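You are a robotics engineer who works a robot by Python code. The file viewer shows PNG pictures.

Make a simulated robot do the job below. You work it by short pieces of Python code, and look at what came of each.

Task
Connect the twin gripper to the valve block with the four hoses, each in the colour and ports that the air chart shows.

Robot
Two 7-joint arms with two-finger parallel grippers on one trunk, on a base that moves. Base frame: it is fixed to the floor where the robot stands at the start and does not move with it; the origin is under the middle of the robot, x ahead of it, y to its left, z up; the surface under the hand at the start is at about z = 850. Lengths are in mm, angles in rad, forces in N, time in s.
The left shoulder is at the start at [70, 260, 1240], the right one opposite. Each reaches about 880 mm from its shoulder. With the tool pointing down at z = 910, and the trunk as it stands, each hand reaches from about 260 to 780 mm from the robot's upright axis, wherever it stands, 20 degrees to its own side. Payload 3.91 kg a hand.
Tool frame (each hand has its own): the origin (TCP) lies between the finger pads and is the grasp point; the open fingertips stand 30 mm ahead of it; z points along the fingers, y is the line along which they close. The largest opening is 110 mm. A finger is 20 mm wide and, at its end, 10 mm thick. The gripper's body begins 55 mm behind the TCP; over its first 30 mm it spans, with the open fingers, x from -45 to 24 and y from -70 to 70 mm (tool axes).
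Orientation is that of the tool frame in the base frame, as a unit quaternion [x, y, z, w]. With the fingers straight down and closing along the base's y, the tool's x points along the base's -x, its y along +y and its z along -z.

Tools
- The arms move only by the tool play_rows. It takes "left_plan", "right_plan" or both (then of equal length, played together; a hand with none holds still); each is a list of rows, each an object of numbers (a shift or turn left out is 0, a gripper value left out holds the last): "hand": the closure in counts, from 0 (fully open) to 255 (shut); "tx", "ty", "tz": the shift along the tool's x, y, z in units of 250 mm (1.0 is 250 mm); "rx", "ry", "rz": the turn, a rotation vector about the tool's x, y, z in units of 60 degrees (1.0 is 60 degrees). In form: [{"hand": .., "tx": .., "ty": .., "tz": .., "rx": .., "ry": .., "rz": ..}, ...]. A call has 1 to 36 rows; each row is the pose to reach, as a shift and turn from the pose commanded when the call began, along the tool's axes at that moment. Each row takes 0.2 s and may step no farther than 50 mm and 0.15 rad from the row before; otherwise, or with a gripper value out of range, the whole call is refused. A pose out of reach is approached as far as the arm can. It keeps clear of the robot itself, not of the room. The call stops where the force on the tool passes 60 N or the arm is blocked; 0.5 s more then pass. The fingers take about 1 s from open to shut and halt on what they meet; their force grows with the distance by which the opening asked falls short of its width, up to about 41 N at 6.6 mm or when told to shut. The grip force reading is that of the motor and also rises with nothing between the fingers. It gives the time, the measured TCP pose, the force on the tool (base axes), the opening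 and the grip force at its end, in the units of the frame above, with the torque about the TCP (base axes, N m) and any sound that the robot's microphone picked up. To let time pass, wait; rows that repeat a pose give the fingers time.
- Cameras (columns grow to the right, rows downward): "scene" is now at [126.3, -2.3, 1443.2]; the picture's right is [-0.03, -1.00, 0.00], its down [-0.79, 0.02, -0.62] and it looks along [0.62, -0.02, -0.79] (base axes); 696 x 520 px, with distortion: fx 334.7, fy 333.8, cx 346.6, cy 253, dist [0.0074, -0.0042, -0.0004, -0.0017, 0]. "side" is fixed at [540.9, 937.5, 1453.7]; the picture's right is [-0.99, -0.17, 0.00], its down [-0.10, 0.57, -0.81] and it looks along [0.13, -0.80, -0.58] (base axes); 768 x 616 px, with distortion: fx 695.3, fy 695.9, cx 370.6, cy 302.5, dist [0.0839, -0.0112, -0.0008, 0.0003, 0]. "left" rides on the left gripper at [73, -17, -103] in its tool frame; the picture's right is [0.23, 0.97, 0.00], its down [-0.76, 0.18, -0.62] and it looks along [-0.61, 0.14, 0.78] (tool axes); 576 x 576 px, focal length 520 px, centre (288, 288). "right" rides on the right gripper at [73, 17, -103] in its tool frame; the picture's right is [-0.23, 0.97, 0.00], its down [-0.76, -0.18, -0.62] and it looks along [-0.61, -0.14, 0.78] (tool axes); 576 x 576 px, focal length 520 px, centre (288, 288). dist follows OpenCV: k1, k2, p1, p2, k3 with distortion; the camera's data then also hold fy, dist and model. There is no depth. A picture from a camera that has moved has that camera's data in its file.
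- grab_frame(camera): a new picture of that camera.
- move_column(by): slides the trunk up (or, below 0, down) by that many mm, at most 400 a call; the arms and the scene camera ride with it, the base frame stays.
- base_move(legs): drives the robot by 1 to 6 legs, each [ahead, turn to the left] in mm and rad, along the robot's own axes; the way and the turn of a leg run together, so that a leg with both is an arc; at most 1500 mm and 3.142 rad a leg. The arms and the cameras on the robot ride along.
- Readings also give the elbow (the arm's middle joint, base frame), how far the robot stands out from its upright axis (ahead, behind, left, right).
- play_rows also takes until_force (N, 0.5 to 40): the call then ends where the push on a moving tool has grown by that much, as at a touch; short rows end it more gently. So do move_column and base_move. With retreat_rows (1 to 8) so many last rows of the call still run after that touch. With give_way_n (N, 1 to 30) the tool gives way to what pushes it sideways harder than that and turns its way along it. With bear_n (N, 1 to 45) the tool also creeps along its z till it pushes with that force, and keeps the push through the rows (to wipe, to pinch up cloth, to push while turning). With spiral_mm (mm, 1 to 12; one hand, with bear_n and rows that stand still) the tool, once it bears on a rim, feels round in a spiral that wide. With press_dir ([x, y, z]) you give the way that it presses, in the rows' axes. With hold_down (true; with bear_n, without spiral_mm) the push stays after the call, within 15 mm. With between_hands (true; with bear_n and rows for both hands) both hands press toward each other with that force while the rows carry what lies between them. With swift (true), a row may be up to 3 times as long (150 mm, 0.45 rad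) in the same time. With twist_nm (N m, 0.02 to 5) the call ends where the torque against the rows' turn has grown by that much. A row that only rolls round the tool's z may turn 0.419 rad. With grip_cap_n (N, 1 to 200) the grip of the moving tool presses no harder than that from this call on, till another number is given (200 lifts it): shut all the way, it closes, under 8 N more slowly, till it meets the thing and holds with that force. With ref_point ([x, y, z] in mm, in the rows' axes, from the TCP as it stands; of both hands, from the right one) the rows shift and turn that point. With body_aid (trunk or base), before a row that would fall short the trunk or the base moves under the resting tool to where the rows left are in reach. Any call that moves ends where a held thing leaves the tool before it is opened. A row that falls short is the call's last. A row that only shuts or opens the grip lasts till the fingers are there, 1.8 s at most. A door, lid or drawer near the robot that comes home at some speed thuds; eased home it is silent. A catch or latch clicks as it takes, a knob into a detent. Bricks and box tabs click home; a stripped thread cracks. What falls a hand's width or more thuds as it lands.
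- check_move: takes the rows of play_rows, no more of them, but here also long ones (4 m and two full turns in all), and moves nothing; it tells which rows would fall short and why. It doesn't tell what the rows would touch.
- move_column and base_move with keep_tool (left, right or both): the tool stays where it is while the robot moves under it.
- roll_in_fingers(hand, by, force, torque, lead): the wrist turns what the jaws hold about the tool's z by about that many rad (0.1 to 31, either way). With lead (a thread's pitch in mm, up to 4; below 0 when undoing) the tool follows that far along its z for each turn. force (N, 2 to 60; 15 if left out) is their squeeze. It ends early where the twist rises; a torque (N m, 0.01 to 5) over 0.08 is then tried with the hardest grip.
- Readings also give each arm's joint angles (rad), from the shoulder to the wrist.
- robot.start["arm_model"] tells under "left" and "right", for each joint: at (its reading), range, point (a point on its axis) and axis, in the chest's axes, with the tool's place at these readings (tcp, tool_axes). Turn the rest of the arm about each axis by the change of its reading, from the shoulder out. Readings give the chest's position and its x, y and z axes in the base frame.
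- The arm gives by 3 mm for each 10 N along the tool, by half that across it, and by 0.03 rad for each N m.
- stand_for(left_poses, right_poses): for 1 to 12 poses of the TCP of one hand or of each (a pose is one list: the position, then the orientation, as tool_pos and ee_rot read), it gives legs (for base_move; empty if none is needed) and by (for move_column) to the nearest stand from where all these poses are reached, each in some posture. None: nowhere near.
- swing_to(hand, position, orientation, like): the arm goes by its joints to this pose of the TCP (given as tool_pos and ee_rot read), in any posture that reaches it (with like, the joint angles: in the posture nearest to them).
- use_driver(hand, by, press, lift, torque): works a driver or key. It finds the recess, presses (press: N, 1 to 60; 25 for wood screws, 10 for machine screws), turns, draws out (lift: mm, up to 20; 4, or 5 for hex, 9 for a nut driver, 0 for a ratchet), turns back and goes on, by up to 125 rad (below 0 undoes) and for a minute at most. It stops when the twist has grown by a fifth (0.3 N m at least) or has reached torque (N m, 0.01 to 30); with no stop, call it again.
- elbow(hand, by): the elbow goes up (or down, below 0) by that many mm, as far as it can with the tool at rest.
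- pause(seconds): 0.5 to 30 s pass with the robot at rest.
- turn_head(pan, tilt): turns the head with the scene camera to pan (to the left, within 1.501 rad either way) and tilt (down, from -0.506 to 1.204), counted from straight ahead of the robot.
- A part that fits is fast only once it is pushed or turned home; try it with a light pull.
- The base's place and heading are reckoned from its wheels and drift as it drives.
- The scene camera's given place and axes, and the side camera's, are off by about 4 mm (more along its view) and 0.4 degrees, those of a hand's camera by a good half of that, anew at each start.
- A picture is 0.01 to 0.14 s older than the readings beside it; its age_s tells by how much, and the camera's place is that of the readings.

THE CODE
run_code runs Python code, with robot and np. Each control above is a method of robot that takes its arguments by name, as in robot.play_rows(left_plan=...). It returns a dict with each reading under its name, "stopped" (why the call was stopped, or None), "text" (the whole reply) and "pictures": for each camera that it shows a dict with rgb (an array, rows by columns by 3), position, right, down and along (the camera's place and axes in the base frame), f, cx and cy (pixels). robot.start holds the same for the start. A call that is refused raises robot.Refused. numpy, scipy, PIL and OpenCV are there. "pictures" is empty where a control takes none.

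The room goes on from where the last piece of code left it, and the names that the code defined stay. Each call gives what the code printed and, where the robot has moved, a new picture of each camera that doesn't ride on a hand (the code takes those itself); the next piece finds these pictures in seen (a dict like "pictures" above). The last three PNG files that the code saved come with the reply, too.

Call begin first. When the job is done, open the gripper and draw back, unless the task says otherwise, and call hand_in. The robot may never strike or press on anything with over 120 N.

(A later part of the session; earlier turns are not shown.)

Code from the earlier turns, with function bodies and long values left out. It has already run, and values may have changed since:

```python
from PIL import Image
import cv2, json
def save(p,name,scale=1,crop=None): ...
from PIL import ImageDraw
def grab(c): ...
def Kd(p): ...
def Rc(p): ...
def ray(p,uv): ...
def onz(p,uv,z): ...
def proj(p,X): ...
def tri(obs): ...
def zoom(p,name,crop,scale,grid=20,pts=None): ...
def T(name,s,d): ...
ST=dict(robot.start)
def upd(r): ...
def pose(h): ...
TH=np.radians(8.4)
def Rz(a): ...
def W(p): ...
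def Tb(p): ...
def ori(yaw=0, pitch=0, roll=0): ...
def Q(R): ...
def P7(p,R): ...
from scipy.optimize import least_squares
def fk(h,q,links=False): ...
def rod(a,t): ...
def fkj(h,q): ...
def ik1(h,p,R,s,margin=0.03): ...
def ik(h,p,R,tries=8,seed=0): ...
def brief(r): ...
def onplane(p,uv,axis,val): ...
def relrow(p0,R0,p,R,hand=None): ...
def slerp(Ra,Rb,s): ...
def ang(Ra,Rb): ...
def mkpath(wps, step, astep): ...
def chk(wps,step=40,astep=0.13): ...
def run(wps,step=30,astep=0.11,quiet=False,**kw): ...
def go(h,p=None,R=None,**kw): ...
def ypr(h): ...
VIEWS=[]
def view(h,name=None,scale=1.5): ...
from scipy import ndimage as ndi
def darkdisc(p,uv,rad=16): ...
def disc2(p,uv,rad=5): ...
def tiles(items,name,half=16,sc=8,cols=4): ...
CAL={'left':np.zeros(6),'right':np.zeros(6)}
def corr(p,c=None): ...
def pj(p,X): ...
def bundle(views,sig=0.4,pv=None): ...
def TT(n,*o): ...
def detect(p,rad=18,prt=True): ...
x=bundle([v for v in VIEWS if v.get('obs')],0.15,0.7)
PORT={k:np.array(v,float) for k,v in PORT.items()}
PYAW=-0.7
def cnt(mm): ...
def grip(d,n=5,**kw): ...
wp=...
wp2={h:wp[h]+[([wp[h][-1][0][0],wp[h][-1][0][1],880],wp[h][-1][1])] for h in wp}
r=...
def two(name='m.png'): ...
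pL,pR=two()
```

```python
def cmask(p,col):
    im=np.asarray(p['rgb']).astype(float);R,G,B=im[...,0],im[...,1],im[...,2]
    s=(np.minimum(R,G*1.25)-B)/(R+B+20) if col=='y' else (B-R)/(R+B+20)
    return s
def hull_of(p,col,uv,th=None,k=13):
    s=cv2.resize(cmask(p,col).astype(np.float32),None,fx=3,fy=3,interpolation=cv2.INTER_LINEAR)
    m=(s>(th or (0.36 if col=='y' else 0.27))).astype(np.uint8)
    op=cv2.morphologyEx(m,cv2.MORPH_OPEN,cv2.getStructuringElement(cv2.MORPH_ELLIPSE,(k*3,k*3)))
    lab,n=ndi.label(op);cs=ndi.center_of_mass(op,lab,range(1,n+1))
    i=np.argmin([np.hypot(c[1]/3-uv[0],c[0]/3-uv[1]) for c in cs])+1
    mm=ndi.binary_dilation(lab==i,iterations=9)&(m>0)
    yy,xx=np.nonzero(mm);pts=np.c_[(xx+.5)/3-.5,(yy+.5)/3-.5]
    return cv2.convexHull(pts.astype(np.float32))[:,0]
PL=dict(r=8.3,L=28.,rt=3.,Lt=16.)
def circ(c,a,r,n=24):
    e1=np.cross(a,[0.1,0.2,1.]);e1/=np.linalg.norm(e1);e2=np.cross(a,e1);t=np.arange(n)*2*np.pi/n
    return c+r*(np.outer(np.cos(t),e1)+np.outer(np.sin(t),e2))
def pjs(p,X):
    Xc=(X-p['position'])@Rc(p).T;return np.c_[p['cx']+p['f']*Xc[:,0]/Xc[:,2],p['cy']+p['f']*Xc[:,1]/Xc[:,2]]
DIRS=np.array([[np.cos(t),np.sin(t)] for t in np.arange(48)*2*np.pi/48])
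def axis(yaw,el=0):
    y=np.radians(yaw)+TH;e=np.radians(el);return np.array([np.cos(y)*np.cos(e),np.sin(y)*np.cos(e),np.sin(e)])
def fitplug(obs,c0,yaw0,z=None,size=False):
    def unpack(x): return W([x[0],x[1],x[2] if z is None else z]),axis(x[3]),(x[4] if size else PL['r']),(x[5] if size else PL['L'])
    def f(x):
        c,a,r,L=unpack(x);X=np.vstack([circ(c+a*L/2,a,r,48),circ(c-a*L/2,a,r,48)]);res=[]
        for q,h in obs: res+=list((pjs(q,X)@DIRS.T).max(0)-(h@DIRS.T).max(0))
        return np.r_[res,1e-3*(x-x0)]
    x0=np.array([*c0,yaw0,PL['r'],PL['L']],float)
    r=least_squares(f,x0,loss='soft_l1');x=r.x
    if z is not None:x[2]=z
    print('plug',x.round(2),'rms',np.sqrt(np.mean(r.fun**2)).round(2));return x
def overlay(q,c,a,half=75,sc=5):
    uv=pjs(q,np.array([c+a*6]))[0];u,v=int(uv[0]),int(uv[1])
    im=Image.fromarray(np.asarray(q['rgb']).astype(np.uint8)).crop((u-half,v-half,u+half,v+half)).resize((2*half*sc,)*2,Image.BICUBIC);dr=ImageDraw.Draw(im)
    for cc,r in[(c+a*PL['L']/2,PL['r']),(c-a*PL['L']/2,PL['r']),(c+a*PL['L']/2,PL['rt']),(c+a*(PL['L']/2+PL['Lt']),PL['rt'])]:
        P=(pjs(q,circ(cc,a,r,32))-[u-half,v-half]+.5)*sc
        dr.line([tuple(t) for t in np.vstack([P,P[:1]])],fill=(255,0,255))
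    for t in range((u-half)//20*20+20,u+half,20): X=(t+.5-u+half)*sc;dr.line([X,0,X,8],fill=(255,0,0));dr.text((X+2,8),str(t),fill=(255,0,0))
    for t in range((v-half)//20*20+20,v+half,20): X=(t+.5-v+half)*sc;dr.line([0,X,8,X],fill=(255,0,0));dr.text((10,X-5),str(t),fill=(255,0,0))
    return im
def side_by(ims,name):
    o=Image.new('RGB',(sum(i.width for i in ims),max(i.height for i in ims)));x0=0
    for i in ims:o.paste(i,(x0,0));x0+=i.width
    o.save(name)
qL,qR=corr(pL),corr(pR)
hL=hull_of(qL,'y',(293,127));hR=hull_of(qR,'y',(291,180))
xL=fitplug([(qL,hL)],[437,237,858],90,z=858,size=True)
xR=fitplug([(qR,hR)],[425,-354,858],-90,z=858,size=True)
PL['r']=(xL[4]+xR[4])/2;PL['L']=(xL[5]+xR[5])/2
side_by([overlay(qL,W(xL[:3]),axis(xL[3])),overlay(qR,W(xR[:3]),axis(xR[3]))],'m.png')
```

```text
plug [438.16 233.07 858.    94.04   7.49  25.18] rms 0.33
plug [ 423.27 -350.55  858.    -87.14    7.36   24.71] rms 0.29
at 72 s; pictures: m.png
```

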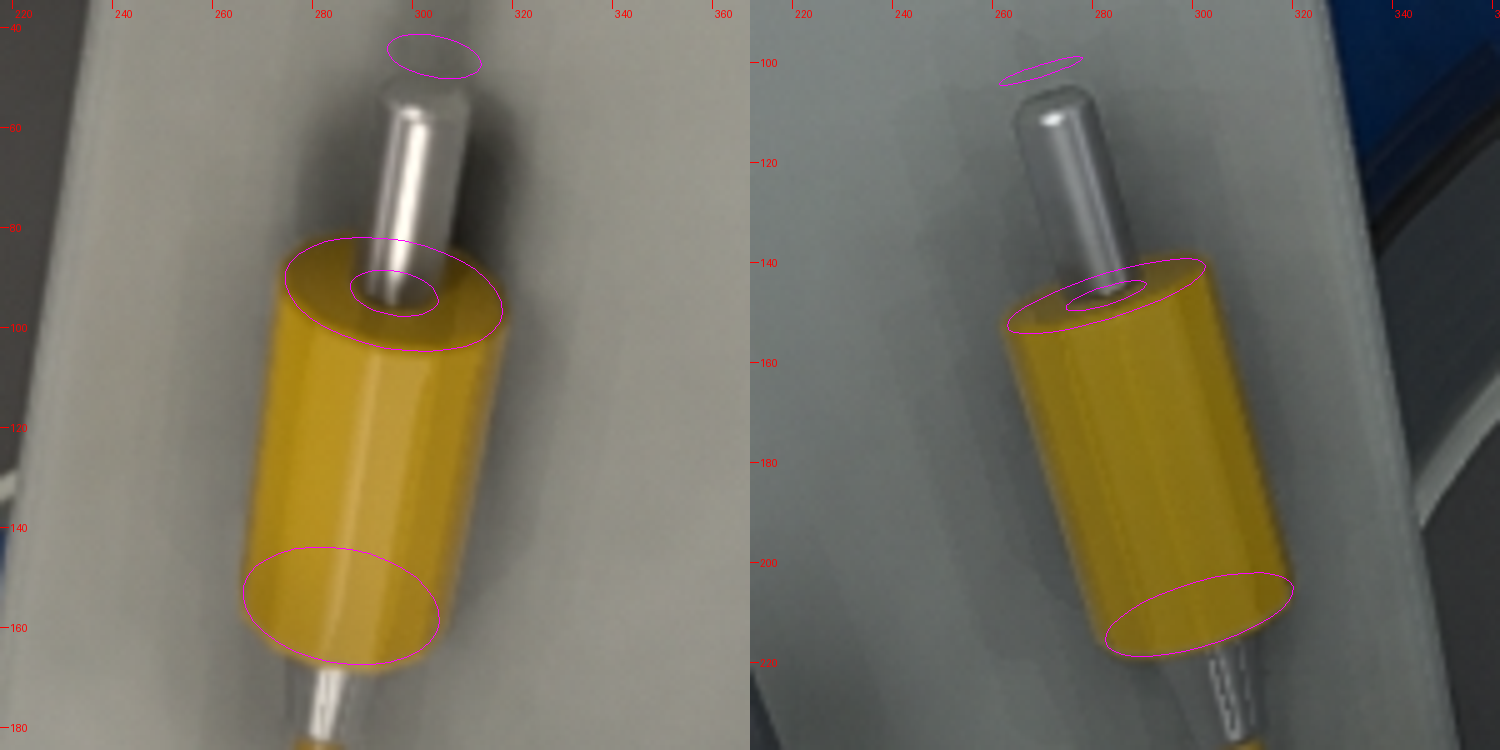

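```python
PL=dict(r=8.,L=26.,rt=3.,Lt=14.)
def seeplug(h,col,c0,yaw0,z=858,p=None):
    p=p or view(h);q=corr(p);uv=pj(q,W([c0[0],c0[1],z]))
    hh=hull_of(q,col,uv,th=0.24 if col=='y' else 0.2)
    x=fitplug([(q,hh)],[c0[0],c0[1],z],yaw0,z=z)
    return x,overlay(q,W(x[:3]),axis(x[3]))
def tcp_for(c,R,off=(0,0,23.5)): return Tb(W(c)-R@np.array(off,float))
PIT={'left':6,'right':-6}
X={'left':xL,'right':xR}
grip({'left':38,'right':38},2)
r=run({h:[(tcp_for(X[h][:3],ori(X[h][3],PIT[h]))+[0,0,30],ori(X[h][3],PIT[h]))] for h in X})
upd(robot.pause(seconds=0.5))
ims=[]
for h in X:
    X[h],im=seeplug(h,'y',X[h],X[h][3]);ims.append(im)
side_by(ims,'m.png')
```

```text
t=73.0 stopped=None
 left T[438.9 237.3 935.5] F[0.3 1.  0. ] gap 38.2 gf 0.1 elbowT [ 550.  507. 1256.]
 right T[ 421.6 -352.6  934.9] F[-0.2  0.3 -0.3] gap 38.2 gf 0.0 elbowT [ 525. -518. 1281.]
t=73.8 stopped=None
 left T[436.6 233.9 910.3] F[0.6 0.6 0.6] gap 38.2 gf 0.1 elbowT [ 564.  475. 1238.]
 right T[ 424.4 -348.1  911.1] F[ 0.5  0.6 -0.5] gap 38.2 gf 0.1 elbowT [ 479. -545. 1276.]
plug [437.67 234.16 858.    94.74   8.    26.  ] rms 1.49
plug [ 424.83 -349.23  858.    -87.64    8.     26.  ] rms 1.42
at 74 s; pictures: scene, side, m.png
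```

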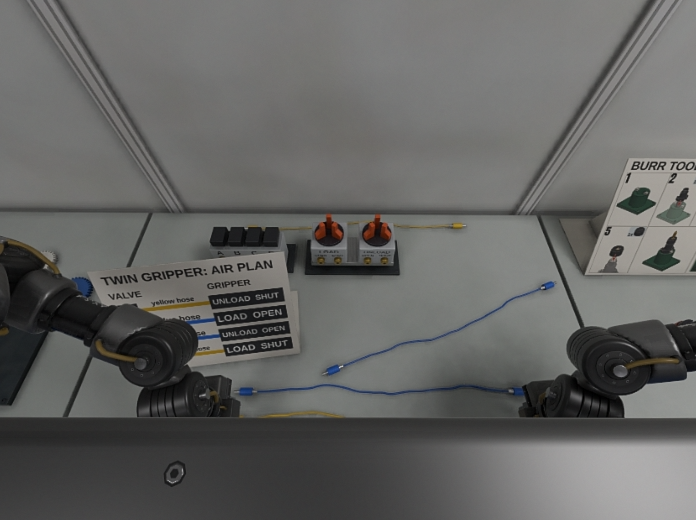

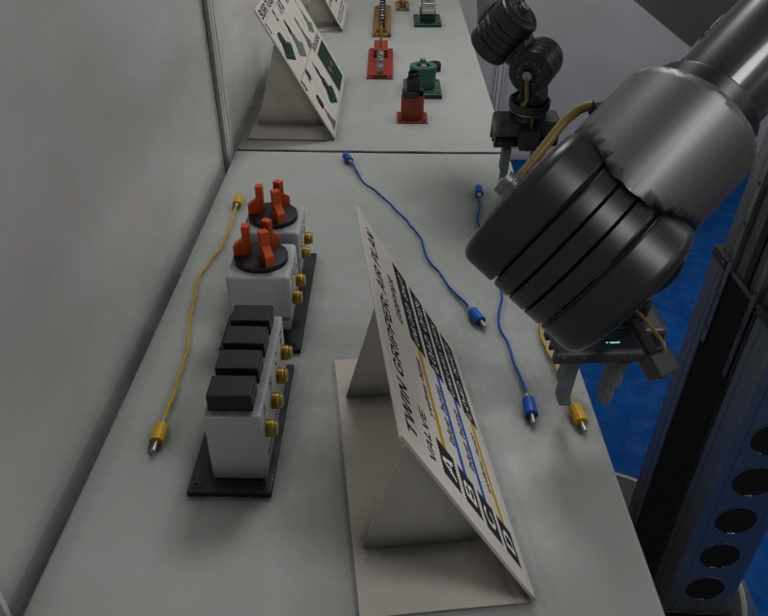

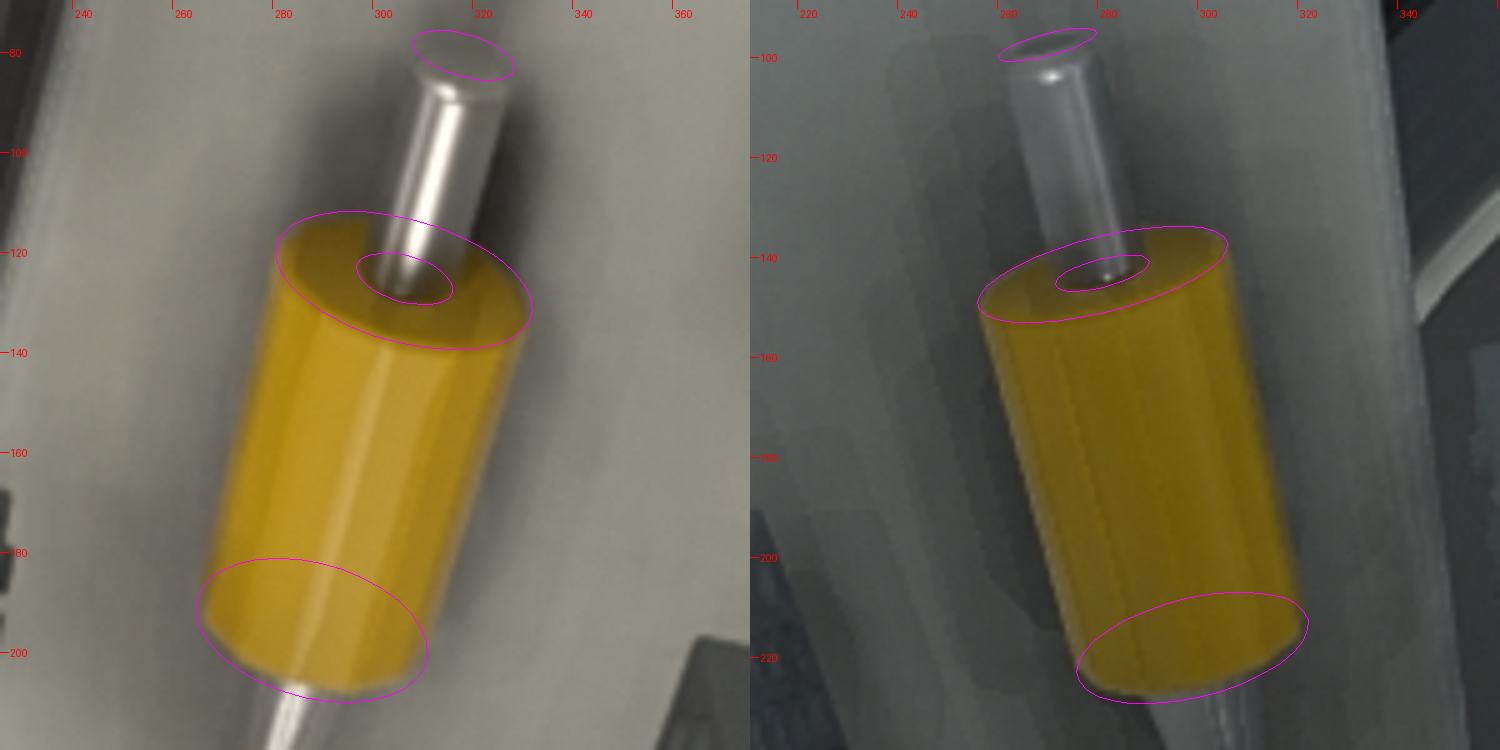

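```python
PL=dict(r=7.55,L=25.2,rt=2.65,Lt=13.5)
for h,p in zip(('left','right'),VIEWS[-2:]): X[h],im=seeplug(h,'y',X[h],X[h][3],z=857.5,p=p)
def extra(r): 
    keys=('clock','left_','right_','trunk','robot x','stands','chest','head','left joints','right joints')
    print([l for l in r['text'].split('\n') if not l.startswith(keys)])
def touchdown(h,c,R,above=8,depth=5):
    t=tcp_for(c,R)
    go(h,t+[0,0,above],R,quiet=True)
    r=go(h,t+[0,0,-depth],R,step=1.5,until_force=3,quiet=True);extra(r)
    return r
for h in X:
    R=ori(X[h][3],PIT[h]);print(h,'aim',tcp_for(X[h][:3],R));r=touchdown(h,X[h][:3],R)
r=brief(robot.pause(seconds=0.5))
pL,pR=two()
```

```text
plug [437.64 234.17 857.5   94.28   7.55  25.2 ] rms 0.52
plug [ 424.8  -349.24  857.5   -87.17    7.55   25.2 ] rms 0.51
left aim [437.456 236.619 880.871]
!! stopped in row 8 (left hand): the force on the tool changed by as much as was asked; the commanded pose now lies on the row's line, as far along as the tool got err 5.5 ["left joints allow a turn about the tool's z of: [4.363, -1.745]", 'trunk travel left (down, up): [-933.0, 7.0]', "stopped in row 8 (left hand): the force on the tool changed by as much as was asked; the commanded pose now lies on the row's line, as far along as the tool got"]
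t=77.1 stopped=stopped in row 8 (left hand): the force on the tool changed by as much as was asked; the commanded pose now lies on the row's line, as far along as the tool got
 left T[437.7 236.7 881.4] F[1.2 1.2 0.9] gap 38.2 gf 0.0 elbowT [ 545.  488. 1221.]
 right T[ 423.3 -346.9  911. ] F[ 1.  -0.5  1.1] gap 38.2 gf 0.1 elbowT [ 477. -547. 1274.]
["stopped in row 8 (left hand): the force on the tool changed by as much as was asked; the commanded pose now lies on the row's line, as far along as the tool got"]
right aim [ 424.677 -346.784  880.871]
!! stopped in row 8 (right hand): the force on the tool changed by as much as was asked; the commanded pose now lies on the row's line, as far along as the tool got err 4.8 ["right joints allow a turn about the tool's z of: [2.094, -4.014]", 'trunk travel left (down, up): [-933.0, 7.0]', "stopped in row 8 (right hand): the force on the tool changed by as much as was asked; the commanded pose now lies on the row's line, as far along as the tool got"]
t=80.6 stopped=stopped in row 8 (right hand): the force on the tool changed by as much as was asked; the commanded pose now lies on the row's line, as far along as the tool got
 left T[439.1 235.7 881.1] F[-0.4  0.2 -0.2] gap 38.2 gf 0.1 elbowT [ 544.  484. 1222.]
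 right T[ 424.  -347.6  880.6] F[ 0.6 -0.2  1. ] gap 38.2 gf 0.0 elbowT [ 471. -544. 1262.]
["stopped in row 8 (right hand): the force on the tool changed by as much as was asked; the commanded pose now lies on the row's line, as far along as the tool got"]
t=81.1 stopped=None
 left T[439.1 235.7 881.1] F[-0.1  0.2  0.8] gap 38.2 gf 0.2 elbowT [ 544.  484. 1222.]
 right T[ 423.9 -347.5  880.6] F[ 0.6 -0.5  0.6] gap 38.2 gf 0.2 elbowT [ 471. -544. 1262.]
at 81 s; pictures: scene, side, m.png
```

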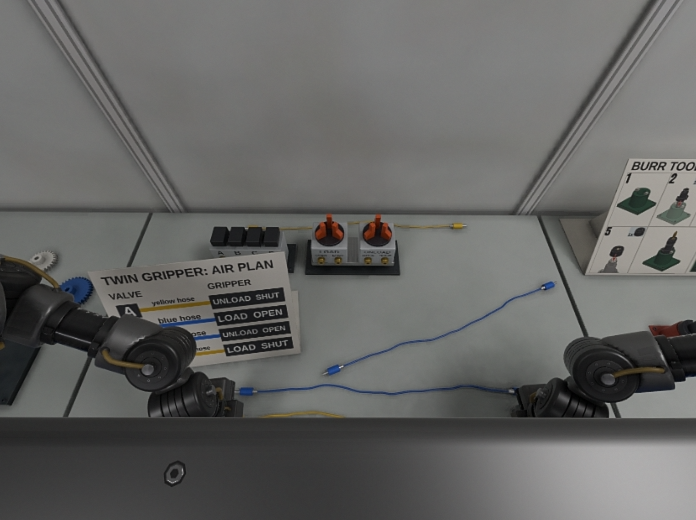

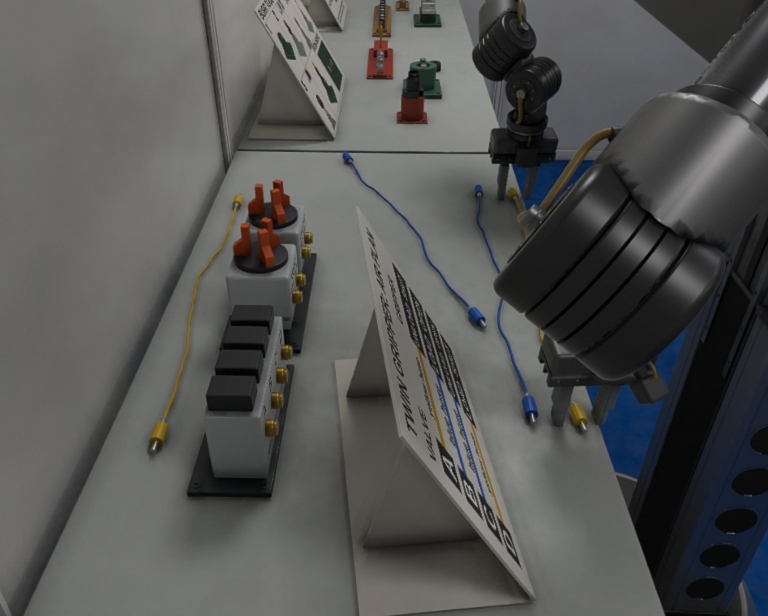

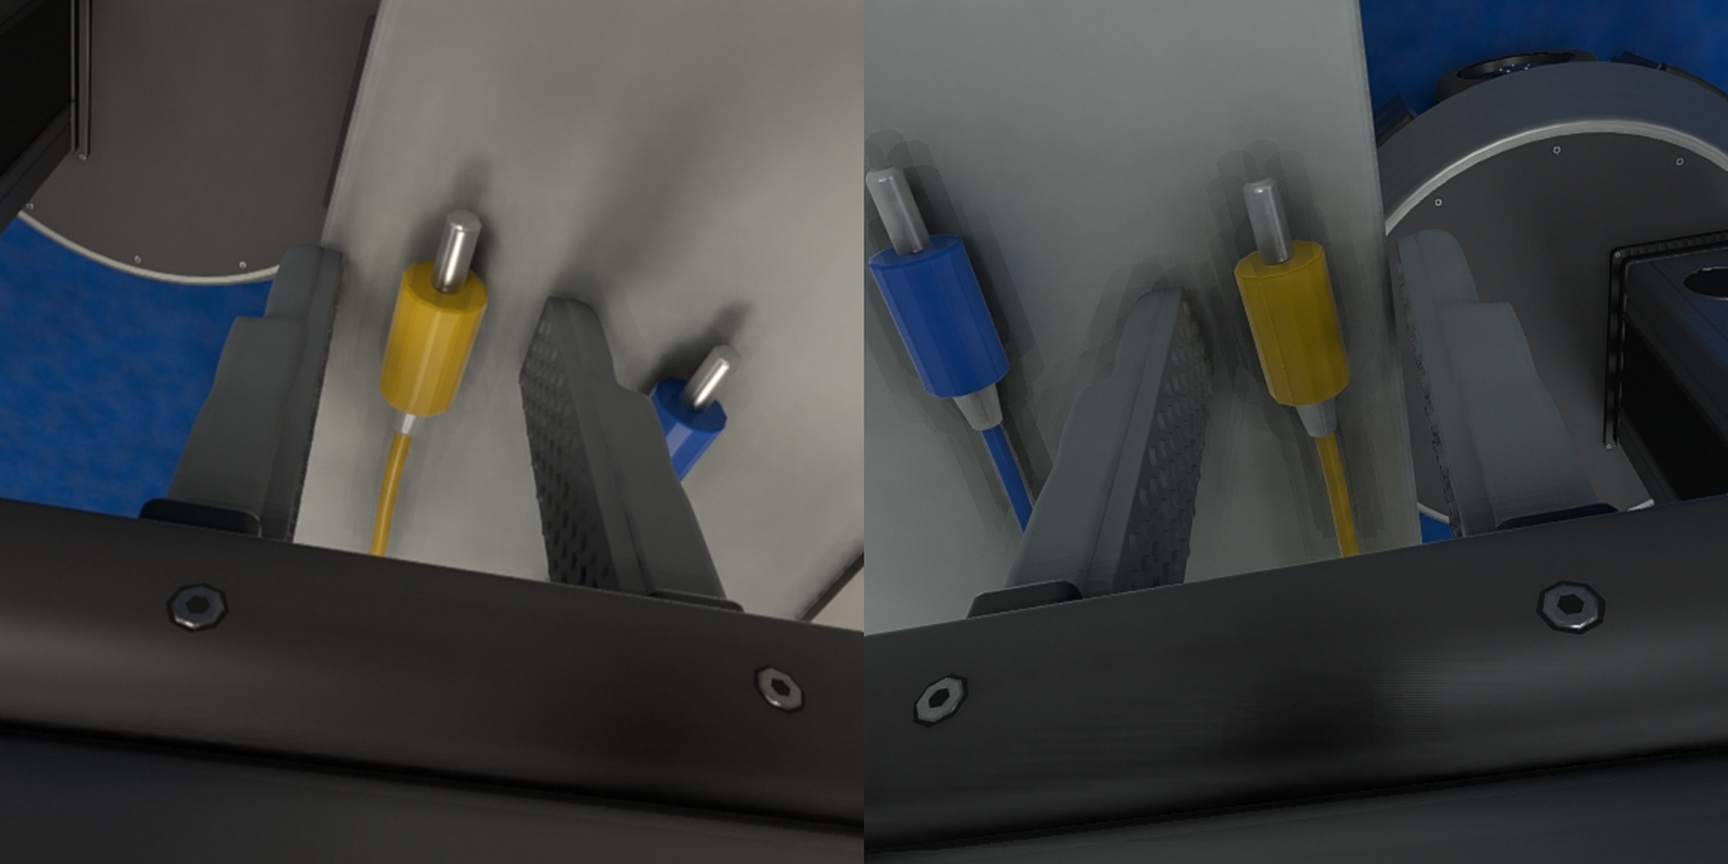

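```python
def toolcam(p):
    s=-1 if p['hand']=='left' else 1
    al=np.array([-0.6069,-0.1415*s,0.7821]);ri=np.array([-0.2271*s,0.9739,0]);al/=np.linalg.norm(al);ri-=al*(al@ri);ri/=np.linalg.norm(ri)
    q=dict(p);q.update(position=np.array([73.,17.*s,-103.]),right=ri,along=al,down=np.cross(al,ri));return corr(q)
def shift(d,n=1,hold=0,hand=None,**kw):
    # d: hand -> table-frame shift
    a={}
    for h,v in d.items():
        P,R=pose(h);v=Rz(TH)@np.array(v,float)
        a[h+'_plan']=[relrow(P,R,P+v*k/n,R,hand) for k in list(range(1,n+1))+[n]*hold]
    return upd(robot.play_rows(**a,**kw))
def inhand(h,col,p=None,c0=(0,0,23.5)):
    p=p or view(h);q=toolcam(p);uv=pj(q,np.array(c0,float))
    hh=hull_of(q,col,uv,th=0.24 if col=='y' else 0.2)
    def unpack(x):
        e=np.radians(x[3]);y=np.radians(x[4]);return np.array(x[:3]),np.array([np.cos(e)*np.cos(y),np.sin(y)*np.cos(e),np.sin(e)])
    x0=np.array([*c0,-PIT[h],0.])
    def f(x):
        c,a=unpack(x);Xm=np.vstack([circ(c+a*PL['L']/2,a,PL['r'],48),circ(c-a*PL['L']/2,a,PL['r'],48)])
        return np.r_[(pjs(q,Xm)@DIRS.T).max(0)-(hh@DIRS.T).max(0),(x-x0)/[10,3,0.5,1,2]]
    r=least_squares(f,x0,loss='soft_l1');c,a=unpack(r.x)
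    print(h,'in hand',r.x.round(2),'rms',np.sqrt(np.mean(r.fun**2)).round(2),'tip',(c+a*(PL['L']/2+PL['Lt'])).round(1))
    return c,a,overlay(q,c,a,half=85,sc=5)
for h,p in(('left',pL),('right',pR)): inhand(h,'y',p)
shift({'left':[0,0,0.7],'right':[0,0,0.8]})
grip({'left':22,'right':22},2)
r=grip({'left':0,'right':0},3)
IH={};ims=[]
for h in X:
    c,a,im=inhand(h,'y');IH[h]=(c,a);ims.append(im)
side_by(ims,'m.png')
```

```text
left in hand [-0.29  0.22 21.08 -5.27 -0.1 ] rms 0.83 tip [25.7  0.2 18.7]
right in hand [ 1.38  0.09 22.74  5.98 -0.04] rms 0.54 tip [27.3  0.1 25.5]
t=82.6 stopped=None
 left T[438.8 236.3 881.5] F[ 0.5 -0.4  0.2] gap 22.3 gf 0.0 elbowT [ 544.  484. 1222.]
 right T[ 423.6 -345.9  880.9] F[-0.2 -0.4 -0.5] gap 22.1 gf 0.2 elbowT [ 471. -542. 1261.]
t=83.8 stopped=None
 left T[437.9 236.6 881.5] F[-0.6 -0.9 -0.1] gap 14.5 gf 41.3 elbowT [ 544.  484. 1222.]
 right T[ 423.8 -345.8  880.9] F[0.  0.1 0.1] gap 14.5 gf 40.9 elbowT [ 471. -542. 1261.]
left in hand [-0.35  1.3  22.41 -5.73 -2.17] rms 1.97 tip [25.6  0.3 19.8]
right in hand [ 0.87  0.38 23.71  4.47  3.04] rms 1.68 tip [26.9  1.8 25.7]
at 84 s; pictures: scene, side, m.png
```

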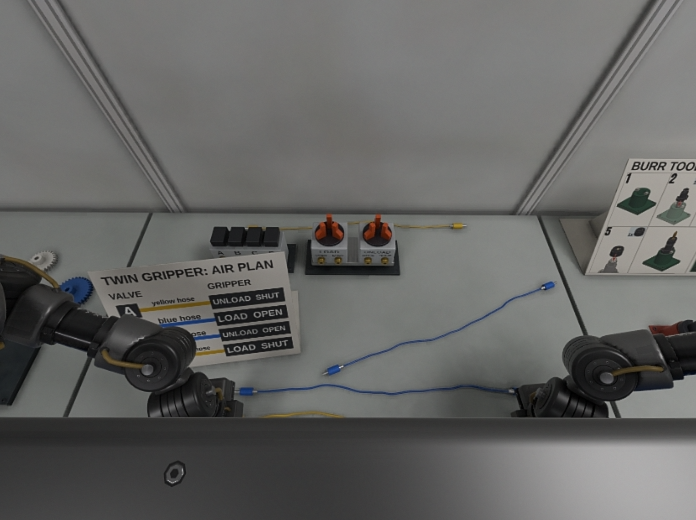

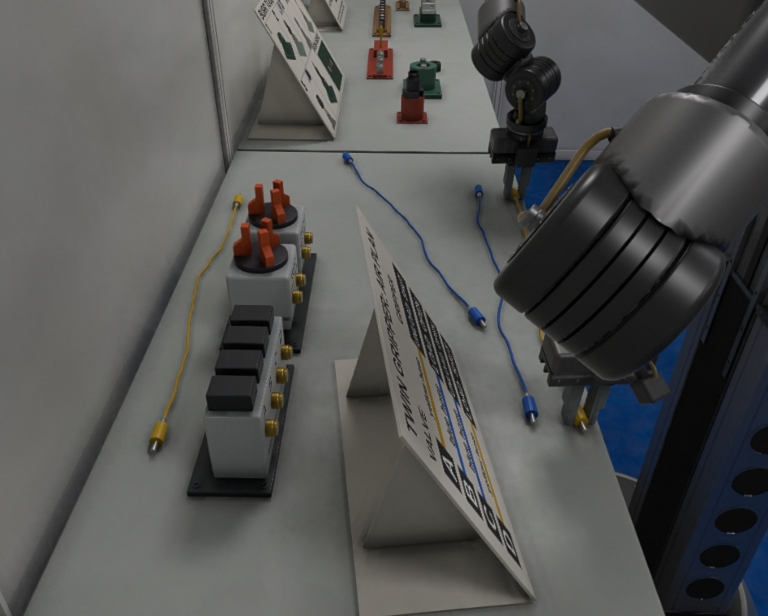

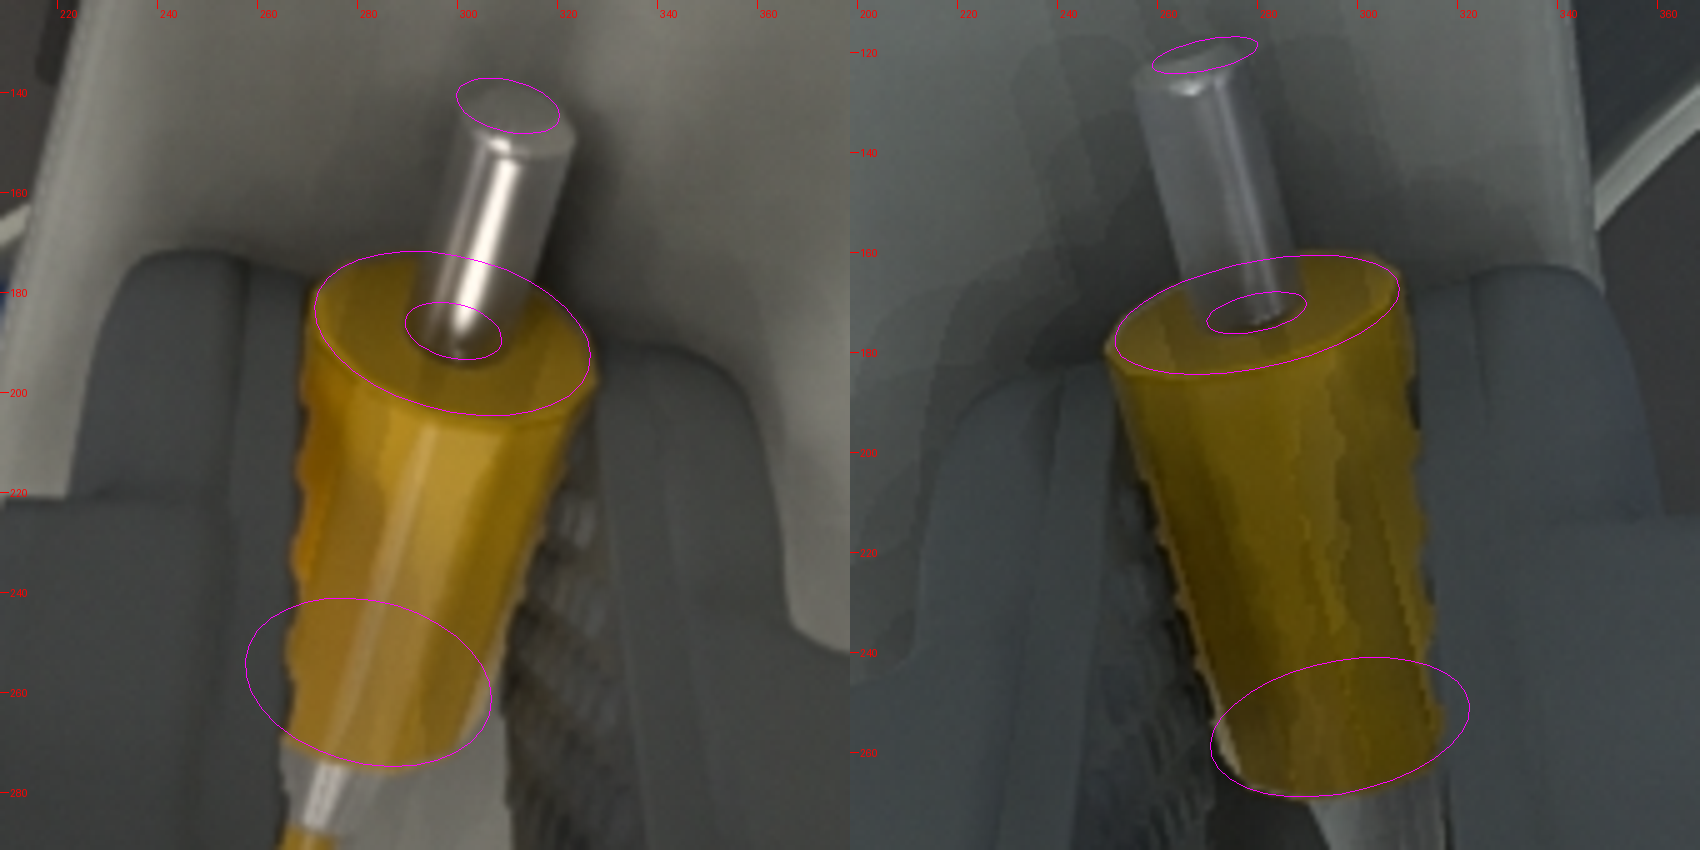

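```python
REF={h:v for h,v in zip(('left','right'),VIEWS[-2:])}
def oL(y): return ori(y,PIT['left'])
def oR(y): return ori(y,PIT['right'])
wp={'left':[([440,224,935],oL(92)),([480,110,990],oL(85)),([560,30,1040],oL(70)),([700,30,1050],oL(30))],
    'right':[([428,-335,935],oR(-87)),([470,-440,990],oR(-85)),([540,-510,1040],oR(-70)),([670,-480,1040],oR(-50))]}
c=chk(wp)
if 'every row' in c['text']:
    r=run({h:wp[h][:1] for h in wp},step=12)
    if not r['bad']: r=run({h:wp[h][1:] for h in wp},step=22,astep=0.09)
pL,pR=two()
```

```text
CHECK 16 every row is in reach
t=85.2 stopped=None
 left T[441.9 224.4 933.7] F[ 0.4  0.2 -1.2] gap 14.5 gf 41.0 elbowT [ 587.  448. 1247.]
 right T[ 427.8 -336.6  935.1] F[-0.8  0.3 -0.4] gap 14.5 gf 41.6 elbowT [ 508. -532. 1282.]
t=90.7 stopped=None
 left T[ 696.4   28.5 1052.5] F[-0.3 -0.2 -1. ] gap 14.5 gf 41.6 elbowT [ 678.  253. 1415.]
 right T[ 671.5 -478.8 1041.8] F[-0.5  0.3 -0.4] gap 14.5 gf 40.9 elbowT [ 478. -582. 1394.]
at 91 s; pictures: scene, side, m.png
```

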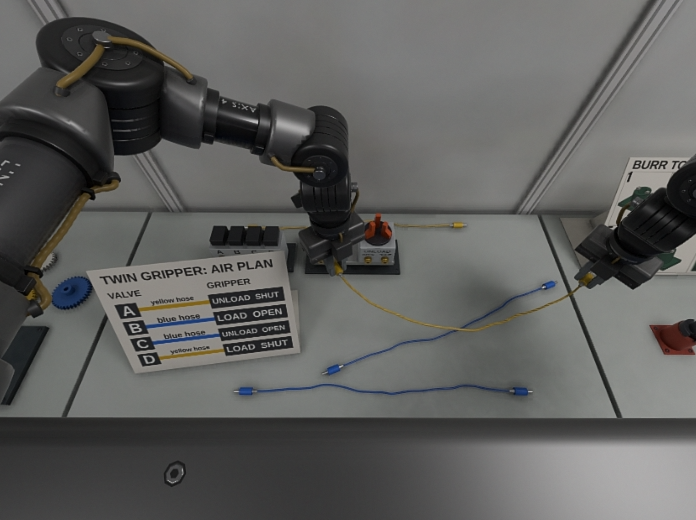

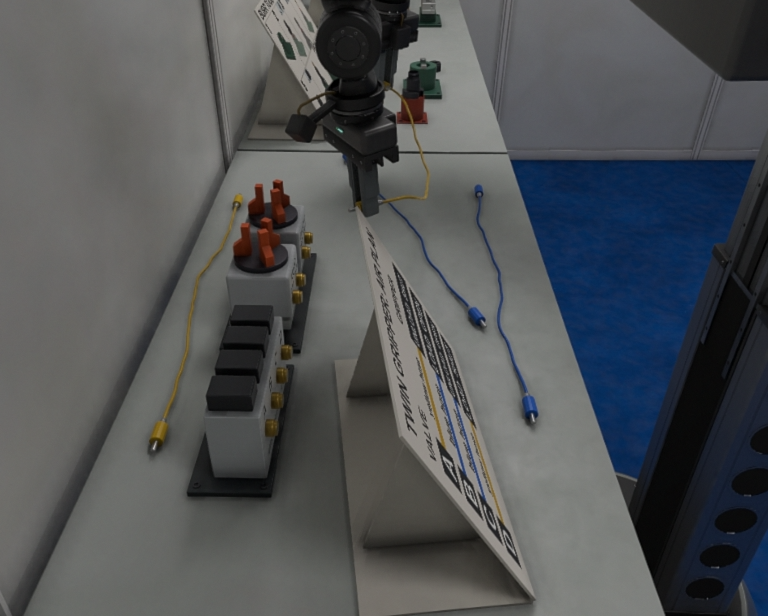

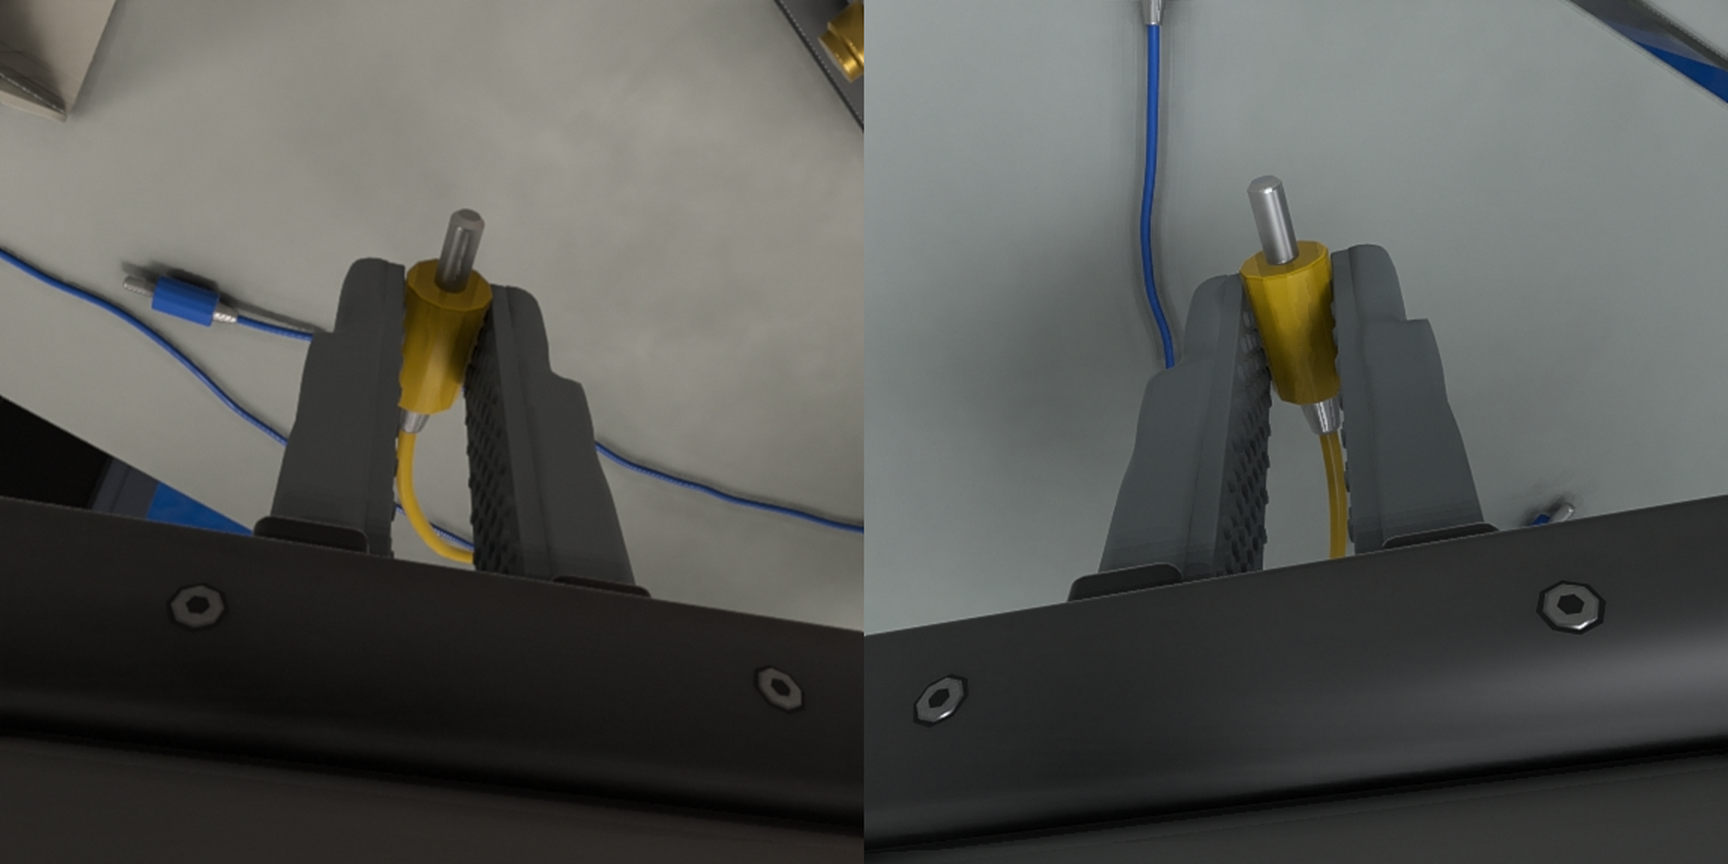

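```python
TIP={'left':np.array([25.5,0,21.1]),'right':np.array([27,0,26.3])}
def at_port(h,n,d,dv=0,dz=0):
    R=ori(PYAW,PIT[h]);a=axis(PYAW);lat=axis(PYAW+90)
    return Tb(W(PORT[n])+a*d+lat*dv+[0,0,dz]-R@TIP[h]),R
pre,Rp=at_port('left','V4',-6);print(pre)
wp={'left':[([750,70,1045],oL(0)),([755,188,1030],Rp),([pre[0]+2,pre[1],975],Rp)],
    'right':[([700,-380,1030],oR(-45)),([710,-280,1020],oR(-45)),([710,-280,1000],oR(-45))]}
c=chk(wp)
if 'every row' in c['text']:
    r=run({h:wp[h][:2] for h in wp},step=18,astep=0.09)
D=grab('side');zoom(D,'a.png',(180,150,480,450),3)
pL,pR=two()
```

```text
[753.847 188.756 934.65 ]
CHECK 10 every row is in reach
t=93.9 stopped=None
 left T[ 756.1  188.8 1031.4] F[0.3 0.6 0.2] gap 14.5 gf 40.7 elbowT [ 673.  349. 1427.]
 right T[ 706.2 -281.2 1019.6] F[0.3 1.  0.7] gap 14.5 gf 41.3 elbowT [ 613. -459. 1380.]
at 94 s; pictures: scene, side, a.png, m.png
```

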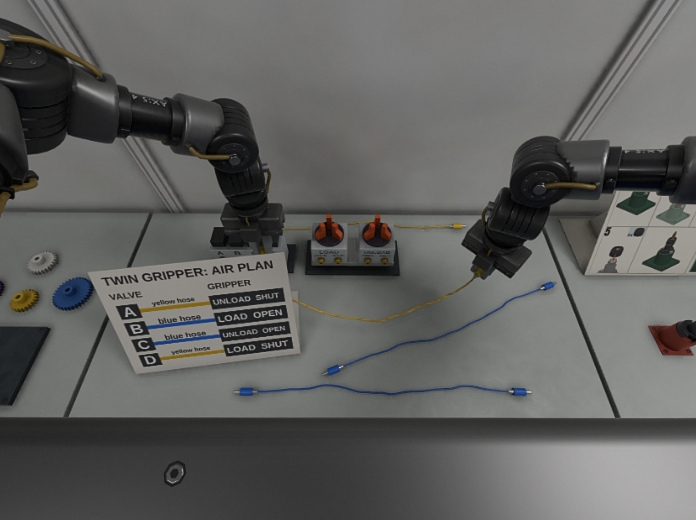

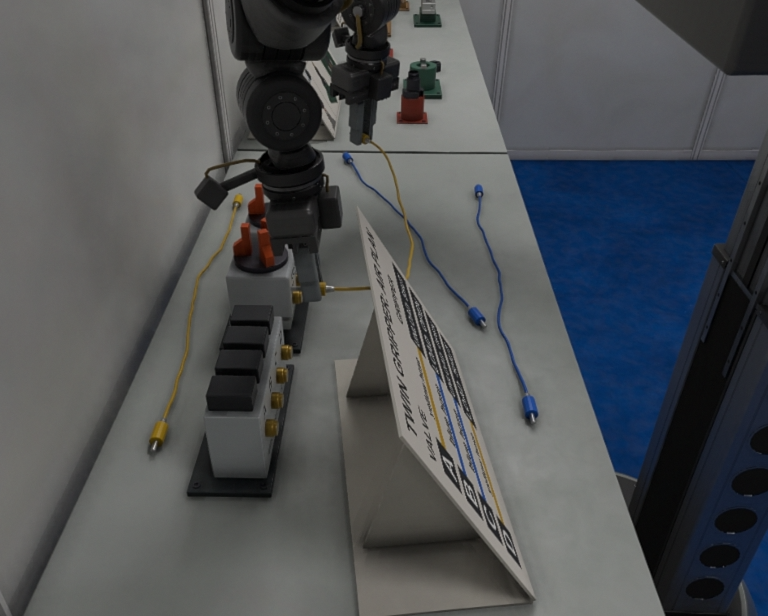

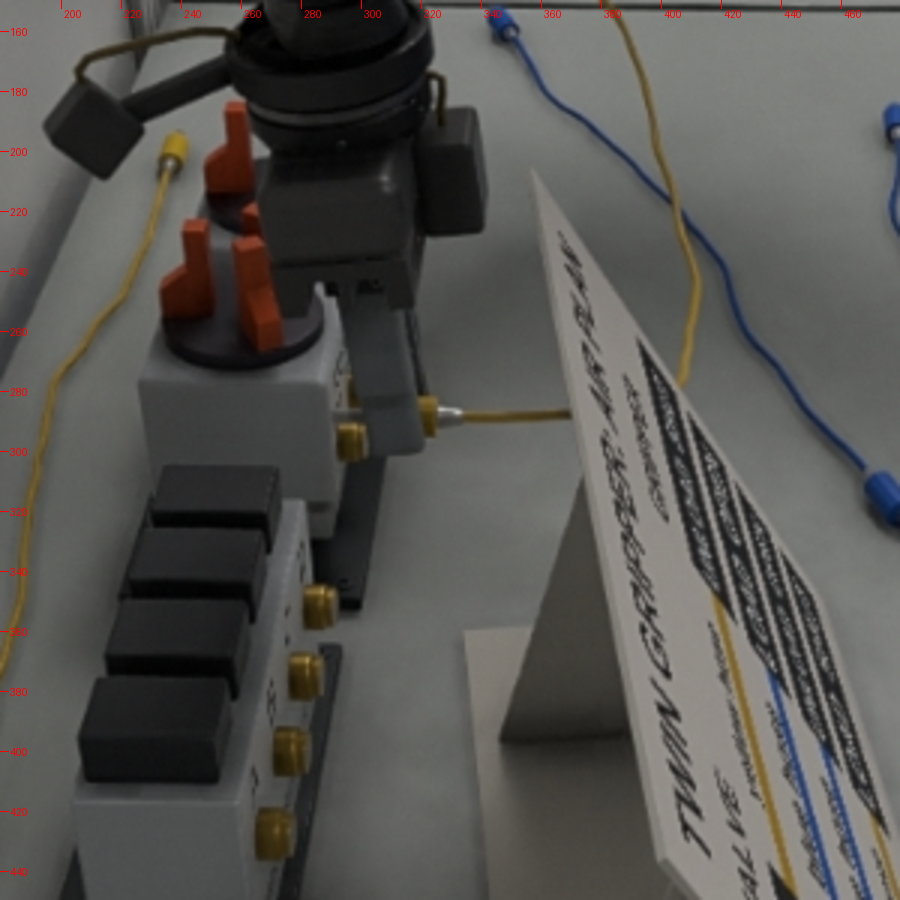

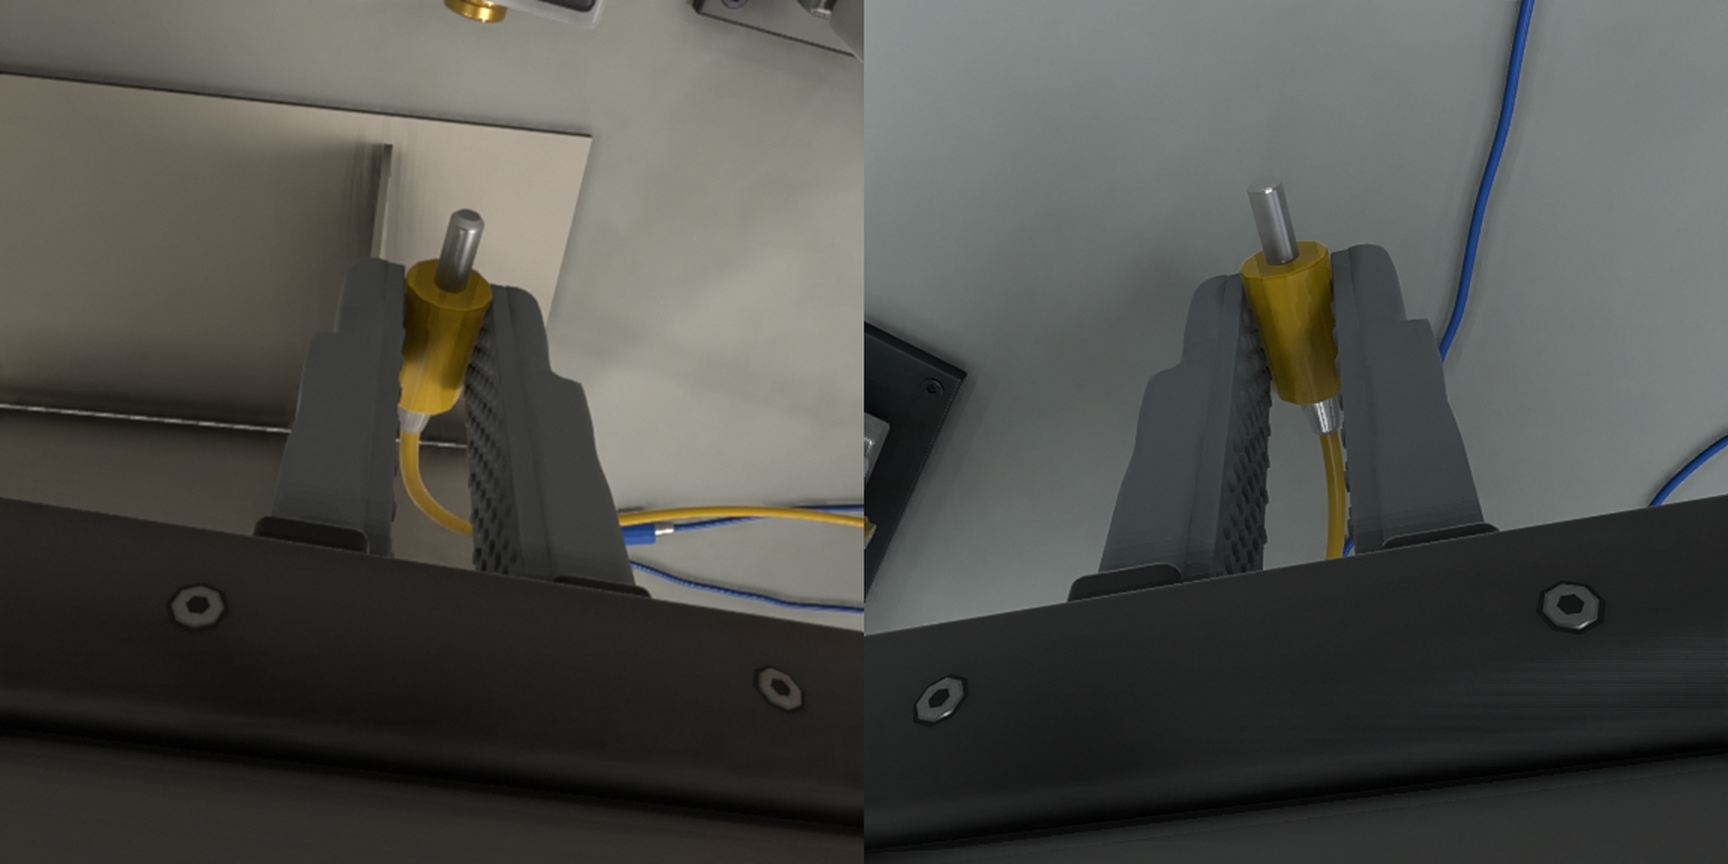

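```python
def portover(p,n,half=60,sc=6):
    q=corr(p) if 'hand' in p else p;a=axis(PYAW);c=W(PORT[n]);uv=proj(q,c)[0];u,v=int(uv[0]),int(uv[1])
    im=Image.fromarray(np.asarray(q['rgb']).astype(np.uint8)).crop((u-half,v-half,u+half,v+half)).resize((2*half*sc,)*2,Image.BICUBIC);dr=ImageDraw.Draw(im)
    for cc,r in[(c,3.2),(c+a*1,7.6),(c+a*4.5,9.3)]:
        P=(proj(q,circ(cc,a,r,32))-[u-half,v-half]+.5)*sc
        dr.line([tuple(t) for t in np.vstack([P,P[:1]])],fill=(255,0,255))
    return im
ims=[portover(pL,'V4')]
r=run({'left':[([pre[0],pre[1],985],Rp)],'right':[([710,-270,1000],oR(-45))]},step=6,until_force=5)
p=view('left');ims.append(portover(p,'V4'))
side_by(ims,'m.png');save(p,'b.png',1.5)
```

```text
t=96.2 stopped=None
 left T[754.8 190.  983. ] F[ 0.4  1.6 -0.1] gap 14.5 gf 41.3 elbowT [ 676.  346. 1393.]
 right T[ 713.2 -268.3  999.6] F[-0.4  0.2  0.3] gap 14.5 gf 41.0 elbowT [ 616. -445. 1364.]
at 96 s; pictures: scene, side, m.png, b.png
```

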